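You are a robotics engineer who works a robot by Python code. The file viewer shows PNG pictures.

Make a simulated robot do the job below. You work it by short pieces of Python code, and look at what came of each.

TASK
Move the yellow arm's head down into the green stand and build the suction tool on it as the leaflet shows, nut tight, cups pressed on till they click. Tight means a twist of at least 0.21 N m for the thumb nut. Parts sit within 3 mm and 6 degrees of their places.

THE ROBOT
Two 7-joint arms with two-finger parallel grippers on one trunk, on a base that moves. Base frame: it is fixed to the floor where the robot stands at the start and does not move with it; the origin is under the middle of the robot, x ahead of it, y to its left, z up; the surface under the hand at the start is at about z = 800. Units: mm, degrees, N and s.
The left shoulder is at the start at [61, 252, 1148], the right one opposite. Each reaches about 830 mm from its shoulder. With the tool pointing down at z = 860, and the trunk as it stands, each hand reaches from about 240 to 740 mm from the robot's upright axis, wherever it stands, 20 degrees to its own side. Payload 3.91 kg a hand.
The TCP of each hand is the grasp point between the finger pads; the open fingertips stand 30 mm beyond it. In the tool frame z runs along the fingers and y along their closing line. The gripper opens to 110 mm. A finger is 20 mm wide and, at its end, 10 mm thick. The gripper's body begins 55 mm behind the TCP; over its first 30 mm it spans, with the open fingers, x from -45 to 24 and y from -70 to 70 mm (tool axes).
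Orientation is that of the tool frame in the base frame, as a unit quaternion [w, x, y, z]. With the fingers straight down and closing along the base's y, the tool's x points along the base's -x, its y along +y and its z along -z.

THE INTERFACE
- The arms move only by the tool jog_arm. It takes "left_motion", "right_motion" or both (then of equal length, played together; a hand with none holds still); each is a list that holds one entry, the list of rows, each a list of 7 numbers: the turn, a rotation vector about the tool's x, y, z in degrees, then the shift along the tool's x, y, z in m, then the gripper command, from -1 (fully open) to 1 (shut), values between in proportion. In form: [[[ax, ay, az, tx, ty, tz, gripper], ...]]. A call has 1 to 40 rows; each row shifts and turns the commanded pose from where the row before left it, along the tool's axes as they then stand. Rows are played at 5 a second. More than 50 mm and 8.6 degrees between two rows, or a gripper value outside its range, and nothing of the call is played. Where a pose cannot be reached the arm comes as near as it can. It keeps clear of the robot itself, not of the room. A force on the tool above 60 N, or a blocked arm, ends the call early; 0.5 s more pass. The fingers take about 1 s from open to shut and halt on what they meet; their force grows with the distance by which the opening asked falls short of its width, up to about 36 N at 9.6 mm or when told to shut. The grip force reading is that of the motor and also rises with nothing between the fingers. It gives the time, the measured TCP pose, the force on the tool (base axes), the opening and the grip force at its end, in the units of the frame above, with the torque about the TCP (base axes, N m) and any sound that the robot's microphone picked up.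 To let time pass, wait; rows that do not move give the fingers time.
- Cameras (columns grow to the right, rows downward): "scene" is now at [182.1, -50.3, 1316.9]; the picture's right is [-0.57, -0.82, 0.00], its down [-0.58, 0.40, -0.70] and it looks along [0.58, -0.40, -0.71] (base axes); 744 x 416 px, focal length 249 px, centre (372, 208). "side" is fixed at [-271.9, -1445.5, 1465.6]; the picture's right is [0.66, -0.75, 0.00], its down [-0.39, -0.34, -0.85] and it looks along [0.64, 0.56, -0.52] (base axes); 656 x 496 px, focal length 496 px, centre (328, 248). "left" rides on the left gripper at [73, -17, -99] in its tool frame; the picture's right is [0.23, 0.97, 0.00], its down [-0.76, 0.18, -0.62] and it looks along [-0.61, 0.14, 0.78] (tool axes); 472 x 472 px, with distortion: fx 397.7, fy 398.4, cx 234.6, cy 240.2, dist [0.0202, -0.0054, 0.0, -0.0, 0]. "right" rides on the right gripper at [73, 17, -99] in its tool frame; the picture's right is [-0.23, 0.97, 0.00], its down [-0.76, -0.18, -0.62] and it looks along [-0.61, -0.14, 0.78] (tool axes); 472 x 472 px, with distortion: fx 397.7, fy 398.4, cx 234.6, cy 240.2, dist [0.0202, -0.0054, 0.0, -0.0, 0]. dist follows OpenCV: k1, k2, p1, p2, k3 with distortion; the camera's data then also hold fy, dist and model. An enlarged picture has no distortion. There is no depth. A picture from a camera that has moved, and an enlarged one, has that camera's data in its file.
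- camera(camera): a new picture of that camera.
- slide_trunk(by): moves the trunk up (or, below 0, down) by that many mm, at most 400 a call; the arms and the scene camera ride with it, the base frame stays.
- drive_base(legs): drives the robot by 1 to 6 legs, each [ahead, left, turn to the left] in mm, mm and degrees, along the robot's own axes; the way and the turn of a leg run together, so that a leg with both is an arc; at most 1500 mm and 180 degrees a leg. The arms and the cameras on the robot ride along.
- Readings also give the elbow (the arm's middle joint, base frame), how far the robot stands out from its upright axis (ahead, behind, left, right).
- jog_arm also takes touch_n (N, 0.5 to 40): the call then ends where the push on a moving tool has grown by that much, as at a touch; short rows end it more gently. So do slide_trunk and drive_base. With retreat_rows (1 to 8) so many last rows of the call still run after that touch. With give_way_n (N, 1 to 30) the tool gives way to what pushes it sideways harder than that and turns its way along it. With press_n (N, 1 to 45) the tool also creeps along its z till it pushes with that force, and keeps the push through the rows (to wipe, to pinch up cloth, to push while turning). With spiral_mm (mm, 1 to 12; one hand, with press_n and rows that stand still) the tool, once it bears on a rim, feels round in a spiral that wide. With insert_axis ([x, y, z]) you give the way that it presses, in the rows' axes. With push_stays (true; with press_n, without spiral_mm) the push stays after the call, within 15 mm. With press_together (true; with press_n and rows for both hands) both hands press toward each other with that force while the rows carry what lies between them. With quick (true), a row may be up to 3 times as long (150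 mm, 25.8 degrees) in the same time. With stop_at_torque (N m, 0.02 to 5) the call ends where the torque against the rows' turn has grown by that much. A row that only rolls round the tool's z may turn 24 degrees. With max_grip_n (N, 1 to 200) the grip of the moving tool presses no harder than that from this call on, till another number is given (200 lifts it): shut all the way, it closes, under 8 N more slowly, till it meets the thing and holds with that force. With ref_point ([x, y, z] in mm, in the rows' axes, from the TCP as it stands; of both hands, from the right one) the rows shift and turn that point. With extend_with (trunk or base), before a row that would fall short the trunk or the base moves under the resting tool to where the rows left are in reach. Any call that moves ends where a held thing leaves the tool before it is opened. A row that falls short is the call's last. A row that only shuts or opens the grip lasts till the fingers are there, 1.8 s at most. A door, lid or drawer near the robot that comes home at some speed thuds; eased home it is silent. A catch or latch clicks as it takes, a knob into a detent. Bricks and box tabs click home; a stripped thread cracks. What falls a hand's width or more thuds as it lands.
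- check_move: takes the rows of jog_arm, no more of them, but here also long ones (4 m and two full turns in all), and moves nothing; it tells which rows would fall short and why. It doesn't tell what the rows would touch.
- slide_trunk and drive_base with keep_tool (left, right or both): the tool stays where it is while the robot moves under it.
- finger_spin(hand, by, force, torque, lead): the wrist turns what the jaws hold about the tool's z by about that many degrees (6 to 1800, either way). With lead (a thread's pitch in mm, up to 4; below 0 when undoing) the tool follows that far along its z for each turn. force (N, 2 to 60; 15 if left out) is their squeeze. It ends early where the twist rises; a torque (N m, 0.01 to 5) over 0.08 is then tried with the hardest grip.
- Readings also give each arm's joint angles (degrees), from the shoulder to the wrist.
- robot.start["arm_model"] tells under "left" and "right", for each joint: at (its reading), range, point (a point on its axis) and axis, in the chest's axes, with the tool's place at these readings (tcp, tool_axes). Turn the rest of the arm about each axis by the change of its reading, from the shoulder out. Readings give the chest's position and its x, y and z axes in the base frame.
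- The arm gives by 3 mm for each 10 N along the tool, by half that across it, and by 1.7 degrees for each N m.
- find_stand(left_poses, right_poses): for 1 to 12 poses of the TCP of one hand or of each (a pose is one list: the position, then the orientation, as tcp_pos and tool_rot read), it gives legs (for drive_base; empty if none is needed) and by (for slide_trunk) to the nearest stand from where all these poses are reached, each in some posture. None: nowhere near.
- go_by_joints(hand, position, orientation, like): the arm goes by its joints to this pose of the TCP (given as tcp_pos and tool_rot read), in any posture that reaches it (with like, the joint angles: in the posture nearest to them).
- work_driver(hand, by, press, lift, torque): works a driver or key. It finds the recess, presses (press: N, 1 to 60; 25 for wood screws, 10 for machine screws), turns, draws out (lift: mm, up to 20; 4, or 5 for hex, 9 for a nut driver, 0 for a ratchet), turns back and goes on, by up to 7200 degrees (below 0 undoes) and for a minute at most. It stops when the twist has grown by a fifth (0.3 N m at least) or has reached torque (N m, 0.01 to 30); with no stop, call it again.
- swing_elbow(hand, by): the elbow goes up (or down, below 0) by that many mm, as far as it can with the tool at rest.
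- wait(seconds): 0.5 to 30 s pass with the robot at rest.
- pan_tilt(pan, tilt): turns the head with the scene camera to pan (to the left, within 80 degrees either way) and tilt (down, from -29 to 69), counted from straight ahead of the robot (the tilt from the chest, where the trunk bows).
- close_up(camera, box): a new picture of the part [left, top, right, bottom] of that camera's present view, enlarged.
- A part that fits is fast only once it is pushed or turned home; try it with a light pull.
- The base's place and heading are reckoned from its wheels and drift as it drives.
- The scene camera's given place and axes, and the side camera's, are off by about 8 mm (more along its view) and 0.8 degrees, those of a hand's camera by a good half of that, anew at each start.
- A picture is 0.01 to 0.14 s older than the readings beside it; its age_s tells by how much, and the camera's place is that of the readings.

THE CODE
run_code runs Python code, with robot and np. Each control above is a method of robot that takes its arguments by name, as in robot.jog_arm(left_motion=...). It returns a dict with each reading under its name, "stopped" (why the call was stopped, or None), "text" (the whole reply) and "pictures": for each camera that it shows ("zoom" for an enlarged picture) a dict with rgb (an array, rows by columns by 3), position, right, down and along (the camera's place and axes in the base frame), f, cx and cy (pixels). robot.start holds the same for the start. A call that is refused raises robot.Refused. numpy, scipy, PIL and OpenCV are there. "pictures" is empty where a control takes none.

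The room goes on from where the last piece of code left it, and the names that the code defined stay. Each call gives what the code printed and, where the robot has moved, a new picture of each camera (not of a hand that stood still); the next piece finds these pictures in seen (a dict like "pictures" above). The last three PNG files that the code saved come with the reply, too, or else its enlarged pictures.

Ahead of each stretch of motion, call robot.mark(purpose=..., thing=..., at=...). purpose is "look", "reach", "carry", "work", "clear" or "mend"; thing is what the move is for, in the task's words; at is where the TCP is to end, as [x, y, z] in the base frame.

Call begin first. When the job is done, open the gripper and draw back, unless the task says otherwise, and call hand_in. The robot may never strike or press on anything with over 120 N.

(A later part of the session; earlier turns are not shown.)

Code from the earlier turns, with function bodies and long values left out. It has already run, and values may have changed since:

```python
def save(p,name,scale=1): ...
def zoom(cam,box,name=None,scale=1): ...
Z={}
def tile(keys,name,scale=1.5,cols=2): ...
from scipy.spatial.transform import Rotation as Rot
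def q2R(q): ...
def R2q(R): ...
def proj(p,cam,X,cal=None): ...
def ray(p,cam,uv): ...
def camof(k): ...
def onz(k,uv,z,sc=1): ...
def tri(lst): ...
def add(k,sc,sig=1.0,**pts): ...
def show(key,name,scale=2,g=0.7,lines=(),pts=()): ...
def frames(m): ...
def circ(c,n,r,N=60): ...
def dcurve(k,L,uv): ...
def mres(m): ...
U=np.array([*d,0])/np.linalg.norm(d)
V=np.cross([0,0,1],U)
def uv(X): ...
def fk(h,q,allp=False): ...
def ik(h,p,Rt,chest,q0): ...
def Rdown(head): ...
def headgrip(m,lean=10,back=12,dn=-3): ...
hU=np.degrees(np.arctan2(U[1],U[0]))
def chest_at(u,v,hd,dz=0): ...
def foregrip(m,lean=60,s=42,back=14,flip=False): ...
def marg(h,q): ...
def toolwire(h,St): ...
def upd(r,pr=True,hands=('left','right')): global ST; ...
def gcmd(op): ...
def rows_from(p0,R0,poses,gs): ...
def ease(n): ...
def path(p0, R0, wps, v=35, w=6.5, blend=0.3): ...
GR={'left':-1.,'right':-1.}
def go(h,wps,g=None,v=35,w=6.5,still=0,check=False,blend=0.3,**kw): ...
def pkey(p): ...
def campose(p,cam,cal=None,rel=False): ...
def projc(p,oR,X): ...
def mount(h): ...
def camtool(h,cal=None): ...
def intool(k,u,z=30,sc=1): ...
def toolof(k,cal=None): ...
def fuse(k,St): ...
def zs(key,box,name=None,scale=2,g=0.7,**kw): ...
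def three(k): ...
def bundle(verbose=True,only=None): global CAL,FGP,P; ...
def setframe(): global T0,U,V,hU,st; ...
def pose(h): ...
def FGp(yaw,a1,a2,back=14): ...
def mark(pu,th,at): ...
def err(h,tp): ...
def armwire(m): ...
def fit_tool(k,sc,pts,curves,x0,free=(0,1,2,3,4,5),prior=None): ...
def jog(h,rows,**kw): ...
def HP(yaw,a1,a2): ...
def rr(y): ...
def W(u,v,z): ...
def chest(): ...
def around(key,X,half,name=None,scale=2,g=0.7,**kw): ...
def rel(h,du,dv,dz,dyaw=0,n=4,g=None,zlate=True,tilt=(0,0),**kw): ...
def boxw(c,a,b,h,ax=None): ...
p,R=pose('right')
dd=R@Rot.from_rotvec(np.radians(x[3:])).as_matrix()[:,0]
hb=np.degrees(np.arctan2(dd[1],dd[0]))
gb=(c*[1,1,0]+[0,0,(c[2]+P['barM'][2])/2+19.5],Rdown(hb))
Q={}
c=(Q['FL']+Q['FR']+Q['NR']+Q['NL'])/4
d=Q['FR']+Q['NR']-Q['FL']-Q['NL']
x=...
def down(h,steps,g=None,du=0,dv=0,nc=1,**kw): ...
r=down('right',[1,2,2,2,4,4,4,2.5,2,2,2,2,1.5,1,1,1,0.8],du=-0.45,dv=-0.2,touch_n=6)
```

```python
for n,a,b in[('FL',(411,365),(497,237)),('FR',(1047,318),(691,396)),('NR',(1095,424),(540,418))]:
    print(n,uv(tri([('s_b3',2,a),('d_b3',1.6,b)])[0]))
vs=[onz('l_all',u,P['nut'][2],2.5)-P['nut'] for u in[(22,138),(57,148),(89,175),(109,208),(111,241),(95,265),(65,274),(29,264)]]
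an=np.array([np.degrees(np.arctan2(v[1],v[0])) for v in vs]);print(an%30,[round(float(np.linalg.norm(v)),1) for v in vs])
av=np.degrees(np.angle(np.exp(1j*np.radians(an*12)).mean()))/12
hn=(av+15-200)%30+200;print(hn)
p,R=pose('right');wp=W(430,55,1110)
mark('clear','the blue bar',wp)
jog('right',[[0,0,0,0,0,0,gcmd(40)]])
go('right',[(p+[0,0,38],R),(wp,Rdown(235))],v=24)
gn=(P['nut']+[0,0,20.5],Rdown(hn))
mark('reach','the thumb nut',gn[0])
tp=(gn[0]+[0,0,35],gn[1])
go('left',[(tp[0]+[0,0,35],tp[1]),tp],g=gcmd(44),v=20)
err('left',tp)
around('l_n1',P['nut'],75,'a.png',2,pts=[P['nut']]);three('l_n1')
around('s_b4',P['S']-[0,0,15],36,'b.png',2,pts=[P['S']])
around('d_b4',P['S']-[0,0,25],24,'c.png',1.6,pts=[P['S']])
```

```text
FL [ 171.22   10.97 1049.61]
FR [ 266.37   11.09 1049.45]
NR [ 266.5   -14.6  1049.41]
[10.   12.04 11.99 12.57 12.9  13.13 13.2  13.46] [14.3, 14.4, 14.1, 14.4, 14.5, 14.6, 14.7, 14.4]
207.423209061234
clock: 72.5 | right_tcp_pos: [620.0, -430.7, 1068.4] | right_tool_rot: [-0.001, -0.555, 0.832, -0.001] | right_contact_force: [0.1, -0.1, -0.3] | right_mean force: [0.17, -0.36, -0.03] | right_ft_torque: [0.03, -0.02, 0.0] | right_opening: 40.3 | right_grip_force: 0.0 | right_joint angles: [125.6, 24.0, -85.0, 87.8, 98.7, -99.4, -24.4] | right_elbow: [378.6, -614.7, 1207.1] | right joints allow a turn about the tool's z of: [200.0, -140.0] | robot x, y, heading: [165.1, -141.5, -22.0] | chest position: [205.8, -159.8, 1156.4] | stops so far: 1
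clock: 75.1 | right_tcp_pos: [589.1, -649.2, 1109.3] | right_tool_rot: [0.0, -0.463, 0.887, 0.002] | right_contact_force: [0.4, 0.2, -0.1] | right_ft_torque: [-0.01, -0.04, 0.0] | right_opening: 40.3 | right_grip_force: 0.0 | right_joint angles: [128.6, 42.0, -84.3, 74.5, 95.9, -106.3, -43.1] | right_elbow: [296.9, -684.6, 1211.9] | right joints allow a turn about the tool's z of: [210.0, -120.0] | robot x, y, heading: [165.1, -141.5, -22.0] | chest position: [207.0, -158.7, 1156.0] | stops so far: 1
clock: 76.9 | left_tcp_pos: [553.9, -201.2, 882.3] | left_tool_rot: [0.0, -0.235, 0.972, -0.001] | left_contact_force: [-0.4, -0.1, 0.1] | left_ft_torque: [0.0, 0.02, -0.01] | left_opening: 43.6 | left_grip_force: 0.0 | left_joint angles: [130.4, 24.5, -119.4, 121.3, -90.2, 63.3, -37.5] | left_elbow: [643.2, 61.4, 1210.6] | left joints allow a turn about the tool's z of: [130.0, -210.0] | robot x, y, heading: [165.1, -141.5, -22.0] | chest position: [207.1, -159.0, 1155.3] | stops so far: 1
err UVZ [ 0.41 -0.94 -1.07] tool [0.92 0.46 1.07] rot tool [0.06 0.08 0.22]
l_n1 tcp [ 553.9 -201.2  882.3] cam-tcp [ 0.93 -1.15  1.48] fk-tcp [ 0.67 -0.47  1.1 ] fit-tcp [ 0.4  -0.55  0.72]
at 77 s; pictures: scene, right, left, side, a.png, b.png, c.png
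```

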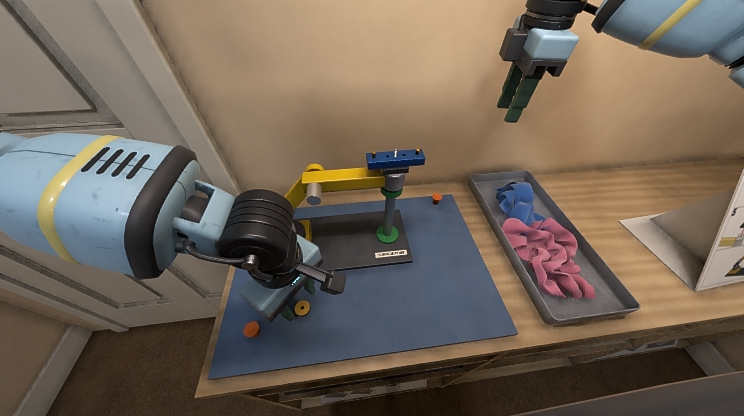

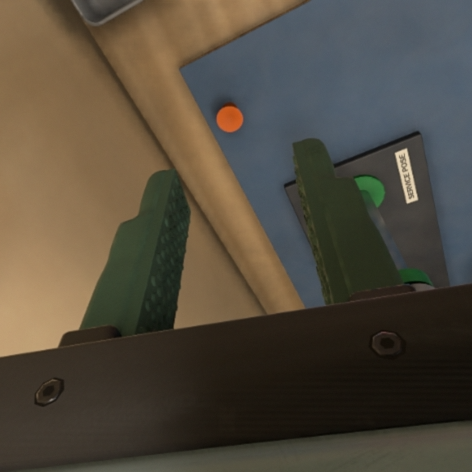

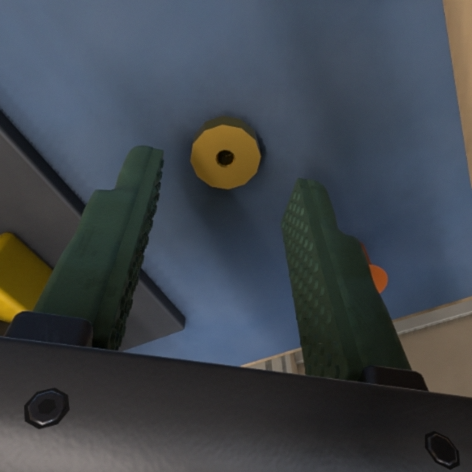

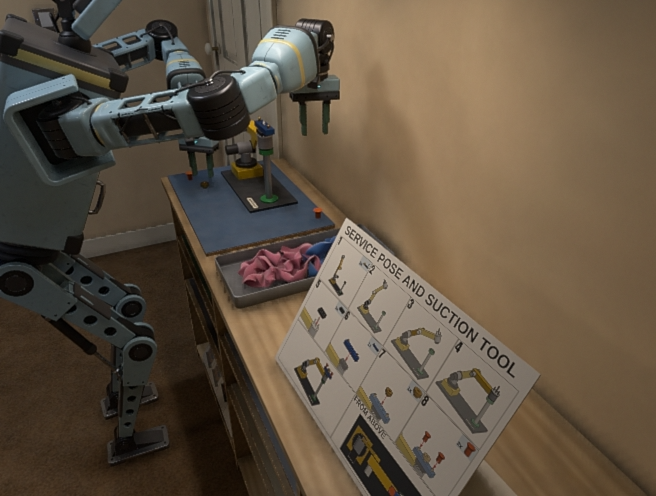

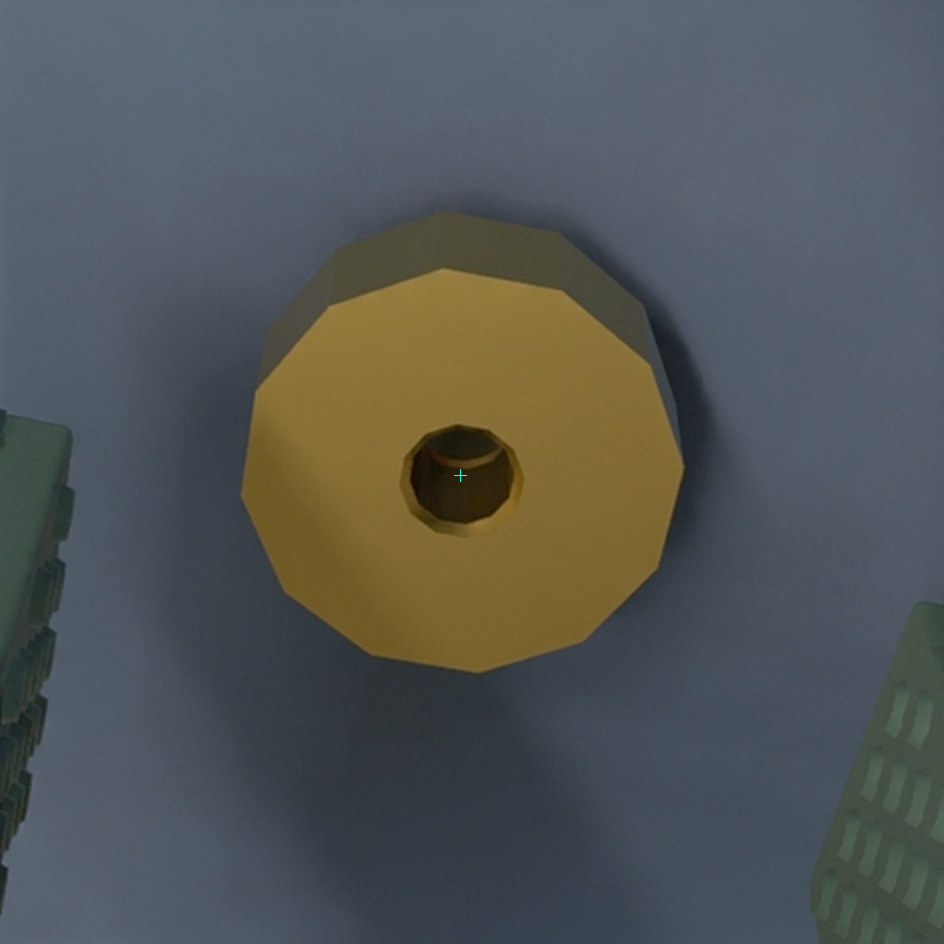

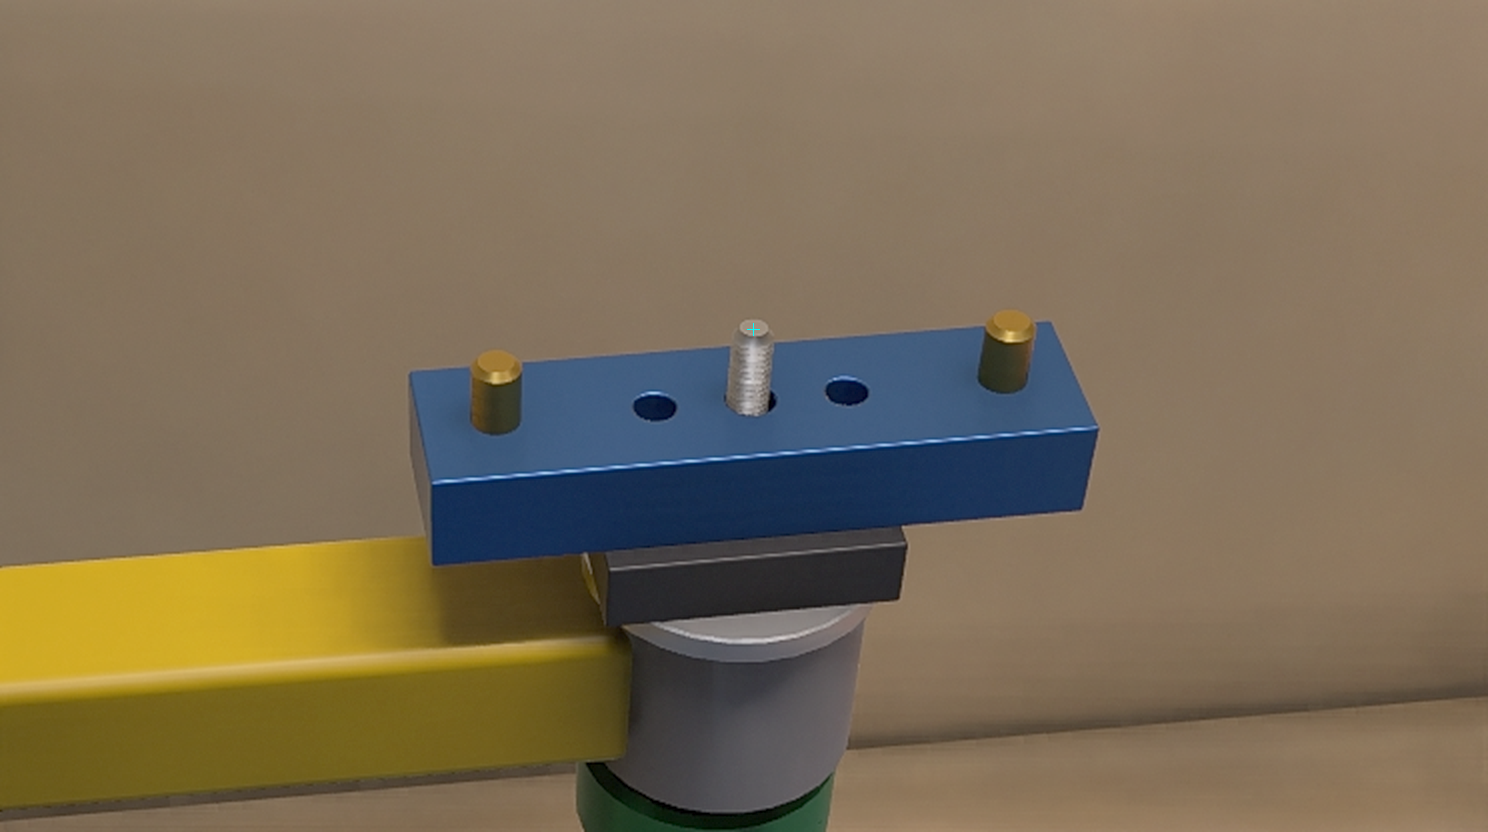

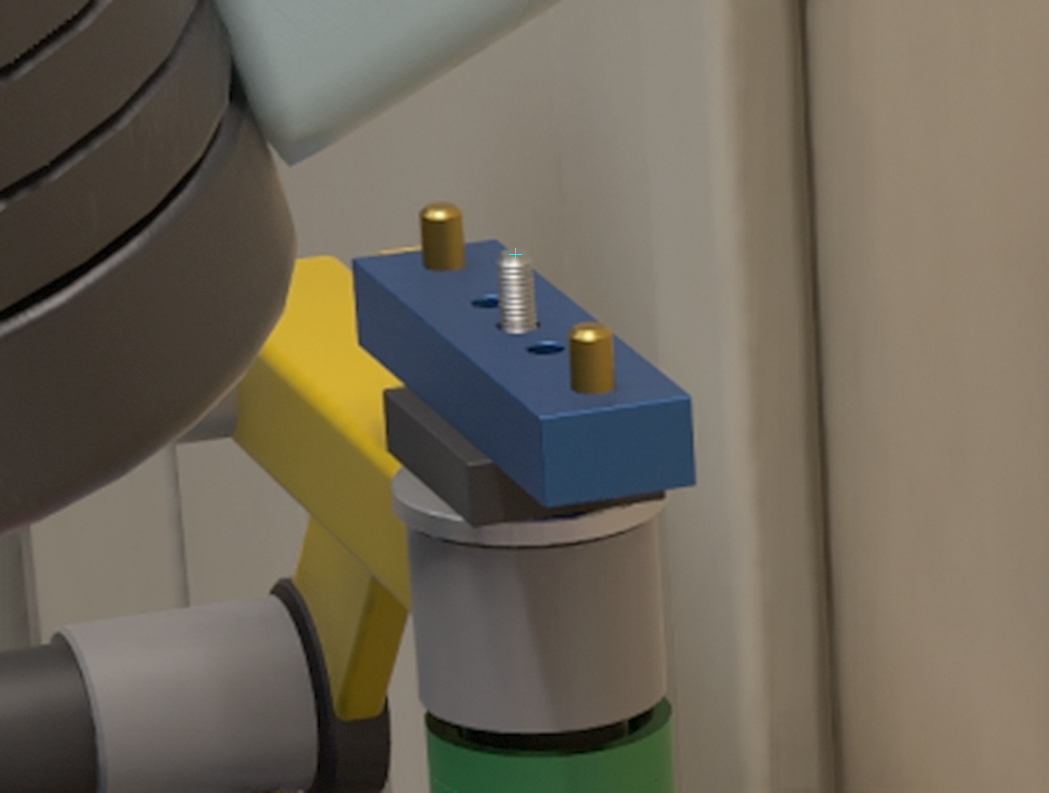

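```python
print('spacer top',uv(tri([('s_b2',2,(900,629)),('d_b2',1.6,(478,615))])[0]),'bottom',uv(tri([('s_b2',2,(892,686)),('d_b2',1.6,(481,673))])[0]))
for n,a,b in[('sp top',(907,540),(468,463)),('sp bot',(899,599),(471,526)),('bar bot',(1082,509),(546,507)),('bar top',(1098,427),(540,417)),('nipL',(496,360),(441,207)),('nipR',(1011,320),(590,328)),('S',(754,329),(514,253))]:
    X,e=tri([('s_b4',2,a),('d_b4',1.6,b)]);print(n,uv(X),e)
nv=[(443,268),(562,290),(651,365),(684,467),(658,568),(583,642),(479,673),(371,655),(284,592),(241,496),(256,390),(329,306)]
def nutpts(nv,a0,r=14.4): return [((r*np.cos(np.radians(a0+30*i)),r*np.sin(np.radians(a0+30*i)),0),u) for i,u in enumerate(nv) if u is not None]
x=fit_tool('l_n1',2,nutpts(nv,-15),[],[0,0,54.5,0,0,0],prior=[9,9,1,.3,.3,5])
p,R=pose('left');print(p+R@x[:3],P['nut'])
for z in(9,10,11,12): print(z,projc(Z['l_n1'],camtool('left'),x[:3]+[13.9,-3.7,z])*2)
```

```text
spacer top [ 239.77  -18.23 1034.02] bottom [ 239.68  -18.58 1023.91]
sp top [ 239.56  -18.41 1034.74] [0.21, 0.21]
sp bot [ 239.58  -18.72 1024.07] [0.08, 0.08]
bar bot [ 266.57  -14.53 1034.81] [0.02, 0.02]
bar top [ 266.4   -14.52 1049.58] [0.01, 0.01]
nipL [ 181.77   -1.8  1059.34] [0.11, 0.11]
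nipR [ 255.63   -1.57 1059.43] [0.09, 0.09]
S [ 218.31   -1.5  1061.31] [0.06, 0.06]
fit [-3.4   0.13 58.29  0.05  0.13 -1.81] res [-0.2 -0.4  0.3 -0.2  0.3 -0.2  0.7  0.2  0.5  0.3  0.2  0.3  0.1  0.3 -0.1  0.3 -0.3 -0.  -0.6 -0.  -0.7  0.2 -0.2 -0.4 -0.4  0.   3.8  0.2  0.4 -0.4]
[ 557.29 -200.2   824.75] [ 555.39 -201.75  828.61]
9 [452.77 210.86]
10 [453.01 204.93]
11 [453.25 199.07]
12 [453.48 193.27]
at 77 s; pictures: none, as the robot has not moved
```

```python
x=fit_tool('l_n1',2,nutpts(nv,-15,14.03),[],[0,0,54.5,0,0,0],prior=[9,9,1,.3,.3,5])
p,R=pose('left');c=p+R@x[:3];dd=R@Rot.from_rotvec(np.radians(x[3:])).as_matrix()[:,0];hn=np.degrees(np.arctan2(dd[1],dd[0]))%360;print(c,hn)
assert np.linalg.norm(c-P['nut'])<2.5
gn=(c+[0,0,20.5],Rdown(hn))
go('left',[gn],v=10)
r=jog('left',[[0,0,0,0,0,0,1]])
if 23<r['left_opening']<31:
    tp=(P['S']+[0,0,37+5],Rdown(320))
    wps=[(gn[0]+[0,0,110],gn[1]),(W(110,-95,1105),Rdown(270)),(tp[0]-8*U-8*V+[0,0,16],Rdown(316)),tp]
    go('left',wps,v=25,check=True)
    mark('carry','the thumb nut',P['S']+[0,0,35])
    go('left',wps,v=25)
    err('left',tp)
    zs('l_n2',[120,60,340,280],'a.png',2.5,0.6,pts=[P['S']]);three('l_n2')
    around('s_n2',P['S'],30,'b.png',2,pts=[P['S']])
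    around('d_n2',P['S'],20,'c.png',1.6,pts=[P['S']])
```

```text
fit [-1.79 -0.18 55.09  0.03 -0.   -1.81] res [-0.1 -0.1  0.1  0.1 -0.1 -0.1  0.3  0.2  0.1  0.1 -0.   0.   0.   0.   0.   0.   0.1 -0.2 -0.2 -0.1 -0.3  0.3  0.1 -0.2 -0.2 -0.   0.6  0.1 -0.  -0.4]
[ 556.   -201.2   827.95] 209.0124869922586
clock: 78.0 | left_tcp_pos: [557.3, -201.3, 848.0] | left_tool_rot: [-0.002, -0.25, 0.968, 0.0] | left_contact_force: [-0.3, -0.1, -1.0] | left_ft_torque: [0.0, -0.02, 0.04] | left_opening: 43.6 | left_grip_force: 0.0 | left_joint angles: [127.3, 23.2, -122.5, 119.2, -94.3, 60.5, -35.0] | left_elbow: [648.6, 52.3, 1192.4] | left joints allow a turn about the tool's z of: [130.0, -210.0] | robot x, y, heading: [165.1, -141.5, -22.0] | chest position: [207.5, -159.1, 1154.5] | stops so far: 1
clock: 78.6 | left_tcp_pos: [557.2, -200.9, 848.1] | left_tool_rot: [-0.001, -0.25, 0.968, 0.0] | left_contact_force: [0.4, -0.5, 0.5] | left_mean force: [0.0, 0.43, 0.32] | left_ft_torque: [-0.01, -0.01, 0.01] | left_opening: 26.4 | left_grip_force: 35.8 | left_joint angles: [127.3, 23.2, -122.5, 119.3, -94.4, 60.5, -34.9] | left_elbow: [648.6, 52.3, 1192.4] | left joints allow a turn about the tool's z of: [130.0, -210.0] | robot x, y, heading: [165.1, -141.5, -22.0] | chest position: [207.3, -159.1, 1154.6] | stops so far: 1
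22 every row is in reach
clock: 84.3 | left_tcp_pos: [619.1, -434.1, 1101.2] | left_tool_rot: [-0.001, 0.94, -0.34, 0.004] | left_contact_force: [0.3, 0.4, -1.9] | left_ft_torque: [0.02, 0.02, -0.01] | left_opening: 26.3 | left_grip_force: 35.8 | left_joint angles: [133.9, -11.3, -90.9, 51.6, -73.9, 97.4, 45.9] | left_elbow: [565.7, -128.6, 1244.5] | left joints allow a turn about the tool's z of: [210.0, -20.0] | robot x, y, heading: [165.1, -141.5, -22.0] | chest position: [207.3, -159.1, 1154.7] | stops so far: 1
err UVZ [ 2.08  0.86 -1.52] tool [1.45 1.72 1.52] rot tool [ 0.28  0.34 -0.28]
l_n2 tcp [ 619.1 -434.1 1101.2] cam-tcp [-0.09  0.1   0.59] fk-tcp [-0.33  0.35  0.92] fit-tcp [-0.08  0.06  0.32]
at 84 s; pictures: scene, left, side, a.png, b.png, c.png
```

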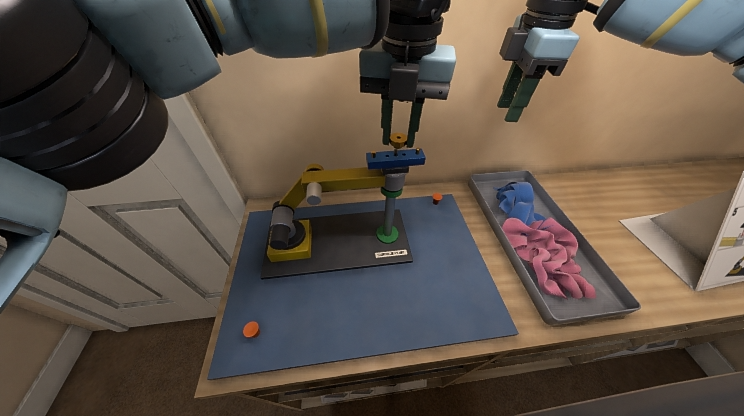

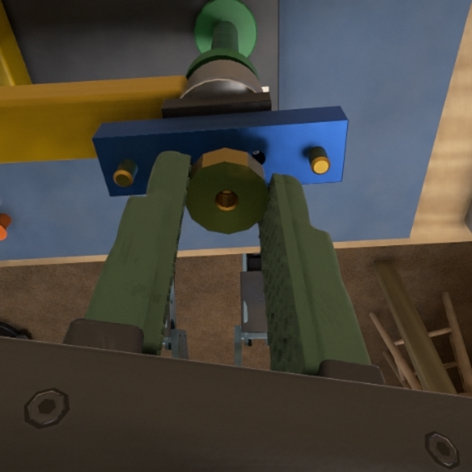

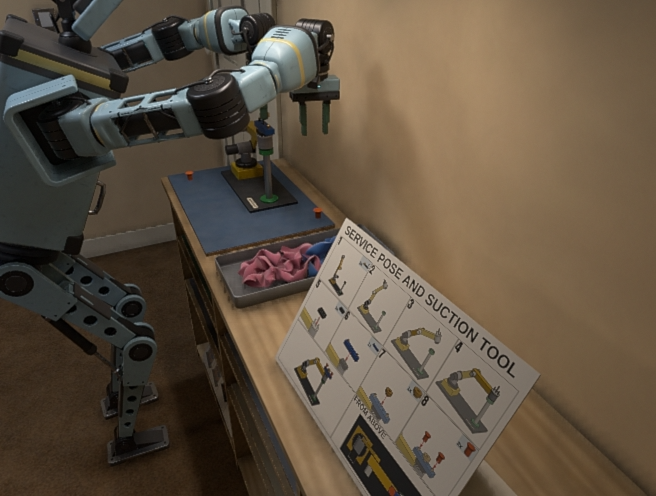

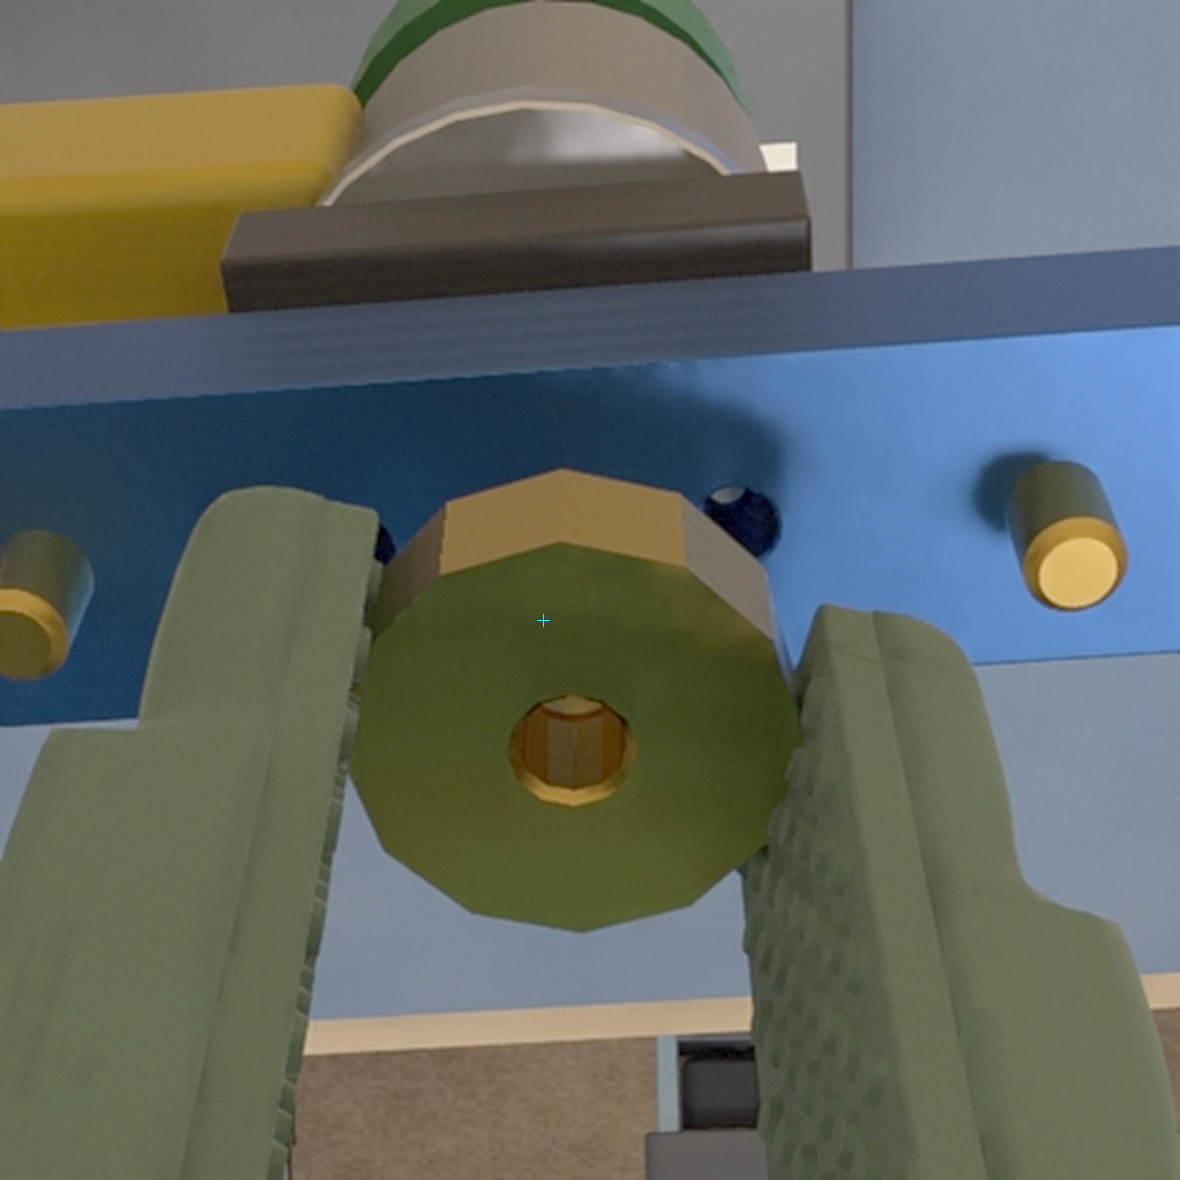

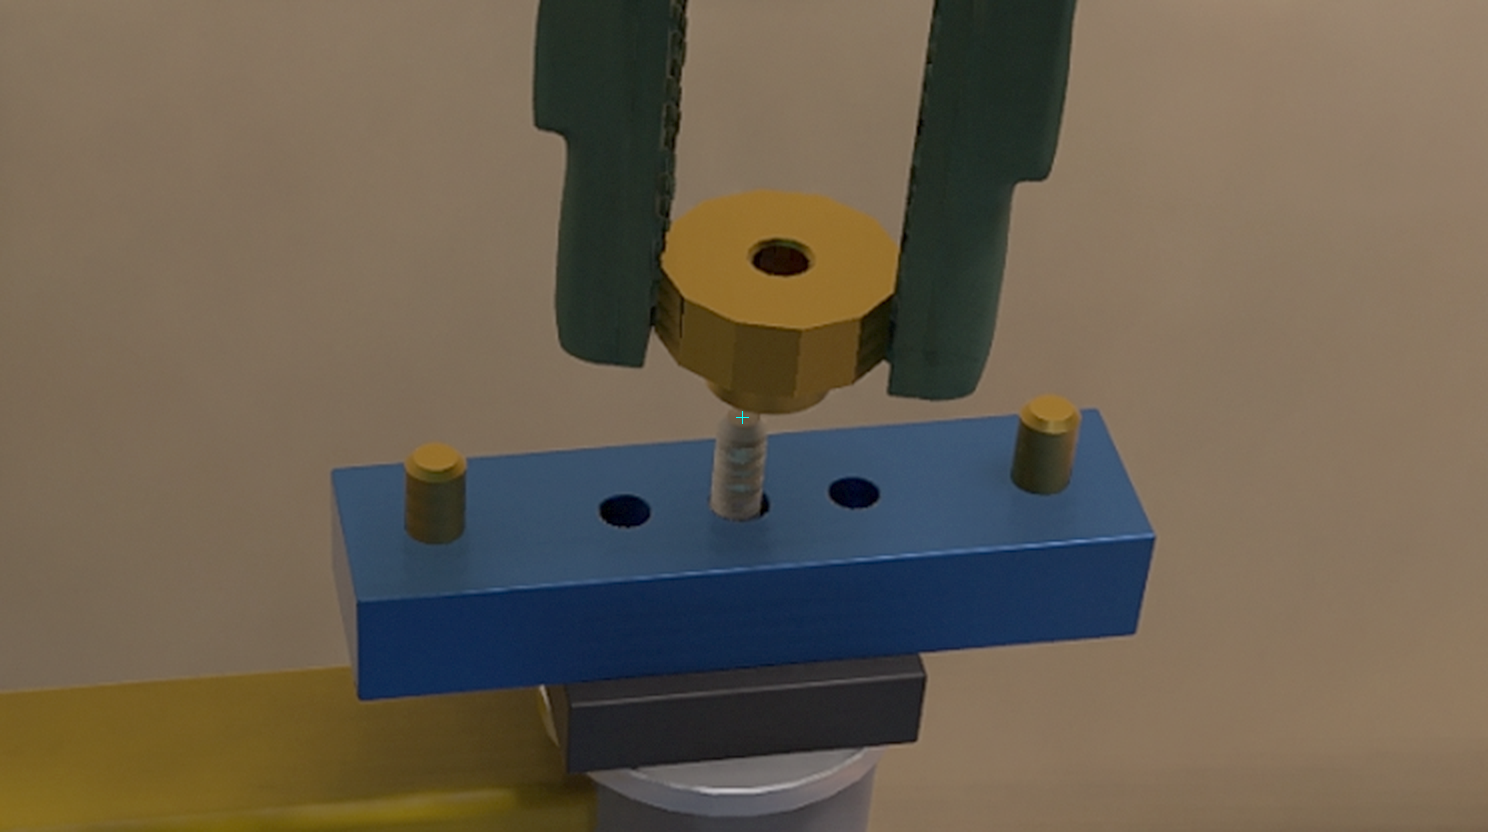

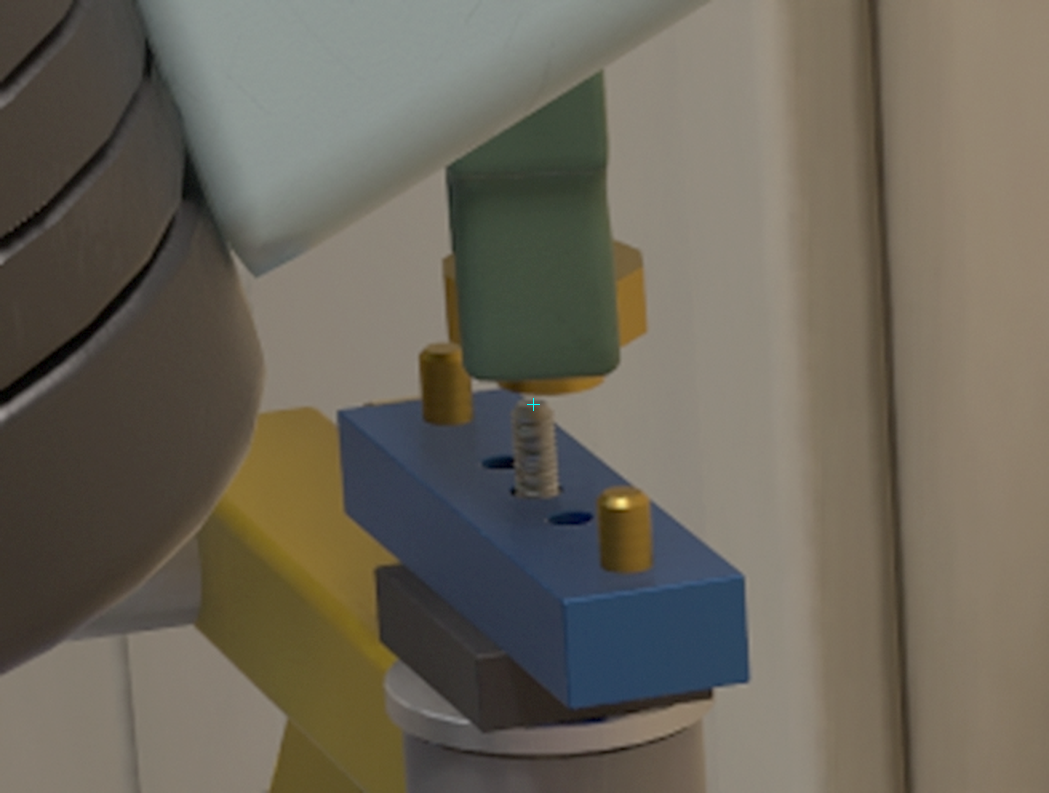

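```python
nv=[(562,541),(685,566),(774,640),None,None,(692,906),(584,933),(472,913),(384,852),None,None,(441,574)]
xn=fit_tool('l_n2',2.5,nutpts(nv,-15,14.03)+[((13.55,-3.63,10),(561,467)),((13.55,3.63,10),(680,492)),((9.92,-9.92,10),(446,501))],[],[0,0,20.5,0,0,0],prior=[9,9,1,1,1,5])
add('l_n2',2.5,1.5,nipR=(1078,573),nipL=(14,645),bhA=(743,522),nutH=(573,748))
add('s_n2',2,1.5,nipR=(1051,406),nipL=(435.5,456),bhA=(854,492.5),nutH=(781.5,256),S=(743,417))
add('d_n2',1.6,1.5,nipR=(622.5,494),nipL=(441,349),bhA=(570.5,518),S=(532,403))
add('s_b4',2,1.5,nipL=(496,360),nipR=(1011,320),S=(754,329))
add('l_n1',2,2,nut=(462.5,479))
bundle(only=[])
for n in['S','nutH','nipL','nipR','bhA']: print(n,uv(P[n]))
three('l_n2');p,R=toolof('l_n2');print('tool',uv(p),'tilt',np.degrees([R[:,2]@U,R[:,2]@V]),'nut',uv(p+R@xn[:3]),uv(p+R@(xn[:3]+[0,0,16])))
c=P['nutH'];L=[circ(c,[0,0,1],14),circ(c-[0,0,10],[0,0,1],14),circ(c-[0,0,16],[0,0,1],7.5)]
show('s_n2','a.png',2,lines=L);show('d_n2','b.png',1.6,lines=L)
```

```text
fit [ 0.57  0.23 21.46  0.44 -0.7   0.01] res [-0.3  0.  -0.   0.  -0.2  0.5 -0.6  0.2 -0.4  0.4  0.4  0.7  0.6  0.2 -0.1  0.7  0.3 -0.7 -0.8 -1.   1.1 -1.   0.1  0.   1.   0.4 -0.7  0. ]
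cost 91.42892373953316 208 [ 9.69 29.31  0.5 ] drift [-3.52 -1.96  0.66]
scene [-2.33  3.64  9.33 -0.63  0.6  -0.01] [0.9  0.97 0.88 0.1  0.1  0.07]
side [ 4.36  1.89 -1.67  0.06 -0.15 -0.27] [2.37 1.89 2.99 0.06 0.09 0.07]
left [ 2.42 -3.83 10.62 -0.02  0.17  0.29] [0.24 0.44 0.65 0.09 0.08 0.06]
right [-1.63  0.61  2.21 -0.06  0.05  0.17] [0.5  0.52 0.64 0.15 0.17 0.08]
[('d_h1', 'S', array([-0.4, -2. ]))]
S [ 218.01   -1.15 1060.84]
nutH [ 221.1     0.65 1081.03]
nipL [ 181.36   -1.94 1058.97]
nipR [ 255.29   -1.54 1059.12]
bhA [ 232.69   -1.4  1048.97]
l_n2 tcp [ 619.1 -434.1 1101.2] cam-tcp [-0.09  0.1   0.59] fk-tcp [-0.33  0.35  0.92] fit-tcp [-0.49 -0.12  0.4 ]
tool [ 220.67   -0.74 1101.6 ] tilt [-0.17  0.4 ] nut [ 220.99   -0.12 1080.14] [ 220.94   -0.01 1064.14]
at 84 s; pictures: a.png, b.png
```

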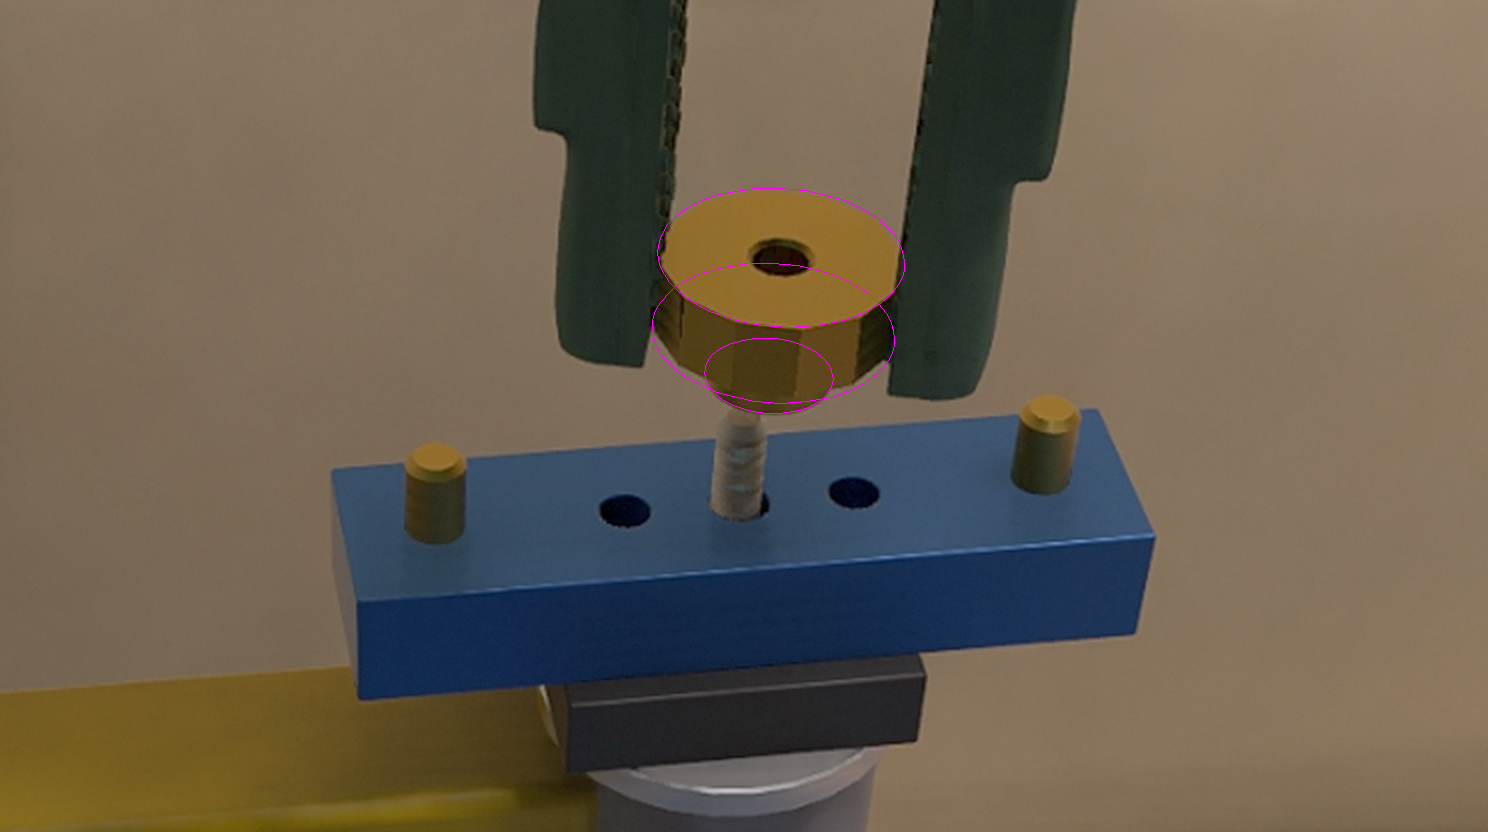

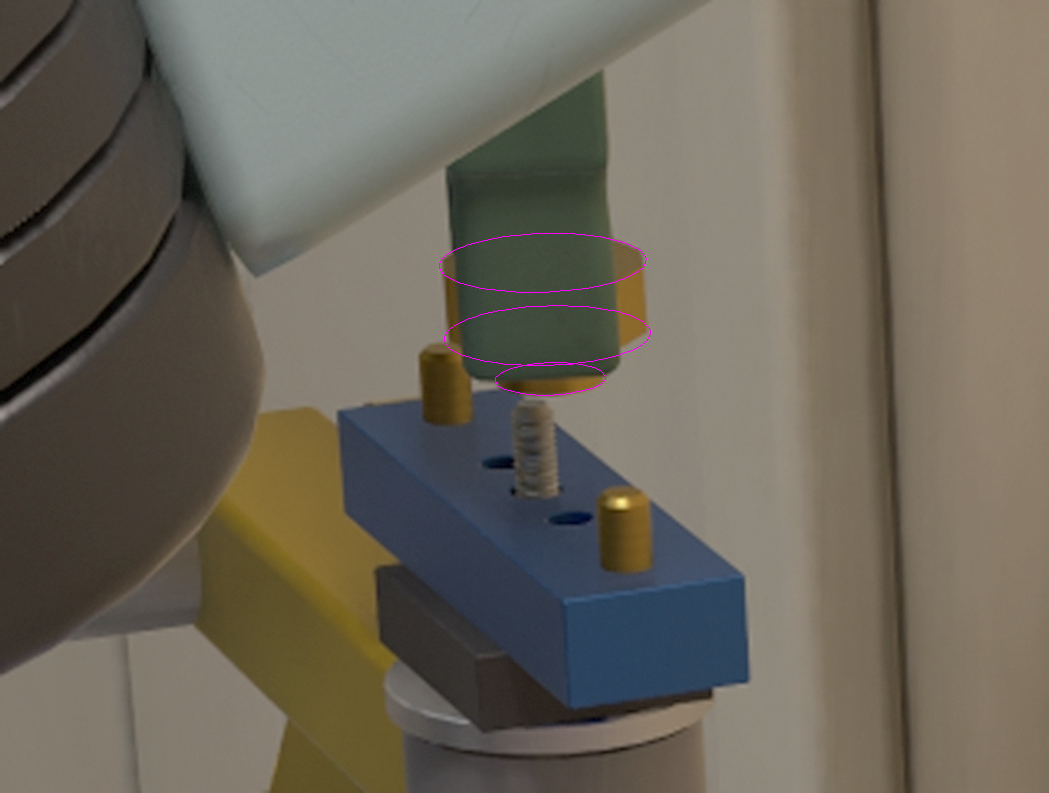

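```python
p,R=pose('left');R1=Rot.from_rotvec(np.radians(-0.4*U-0.17*V)).as_matrix()@R
pp=[(p-1.8*U-0.9*V-[0,0,0.5],R1)]+[(p-3.15*U-1.55*V-[0,0,z],R1) for z in[1.2,2.2,3.2,4.0,4.8,5.6,6.4,7.2,8,8.8,9.6,10.4]]
r=jog('left',rows_from(p,R,pp,1),touch_n=4);print(uv(pose('left')[0])-uv(p))
def nutlook(tag,ztop):
    c=P['S']*[1,1,0]+[0,0,ztop];L=[circ(c,[0,0,1],14),circ(c-[0,0,16],[0,0,1],7.3)]
    zs('l_'+tag,[90,50,370,330],'a.png',2,0.6)
    around('s_'+tag,P['S'],30,'b.png',2,pts=[P['nipL'],P['nipR'],c],lines=L)
    around('d_'+tag,P['S'],20,'c.png',1.6,pts=[P['nipL'],P['nipR'],c],lines=L)
nutlook('n3',1075.5)
```

```text
clock: 87.0 | left_tcp_pos: [618.0, -429.4, 1097.0] | left_tool_rot: [-0.001, 0.94, -0.34, 0.001] | left_contact_force: [0.5, 0.1, -0.6] | left_ft_torque: [-0.03, -0.04, 0.0] | left_opening: 26.3 | left_grip_force: 35.7 | left_joint angles: [133.4, -10.3, -90.9, 53.4, -73.8, 97.1, 46.6] | left_elbow: [569.0, -130.6, 1243.0] | left joints allow a turn about the tool's z of: [220.0, -110.0] | robot x, y, heading: [165.1, -141.5, -22.0] | chest position: [207.3, -159.1, 1154.7] | stops so far: 1 | stopped in row 11 (left hand): the force on the tool changed by as much as was asked; the commanded pose now lies on the row's line, as far along as the tool got
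[-4.17 -2.17 -4.78]
at 87 s; pictures: scene, left, side, a.png, b.png, c.png
```

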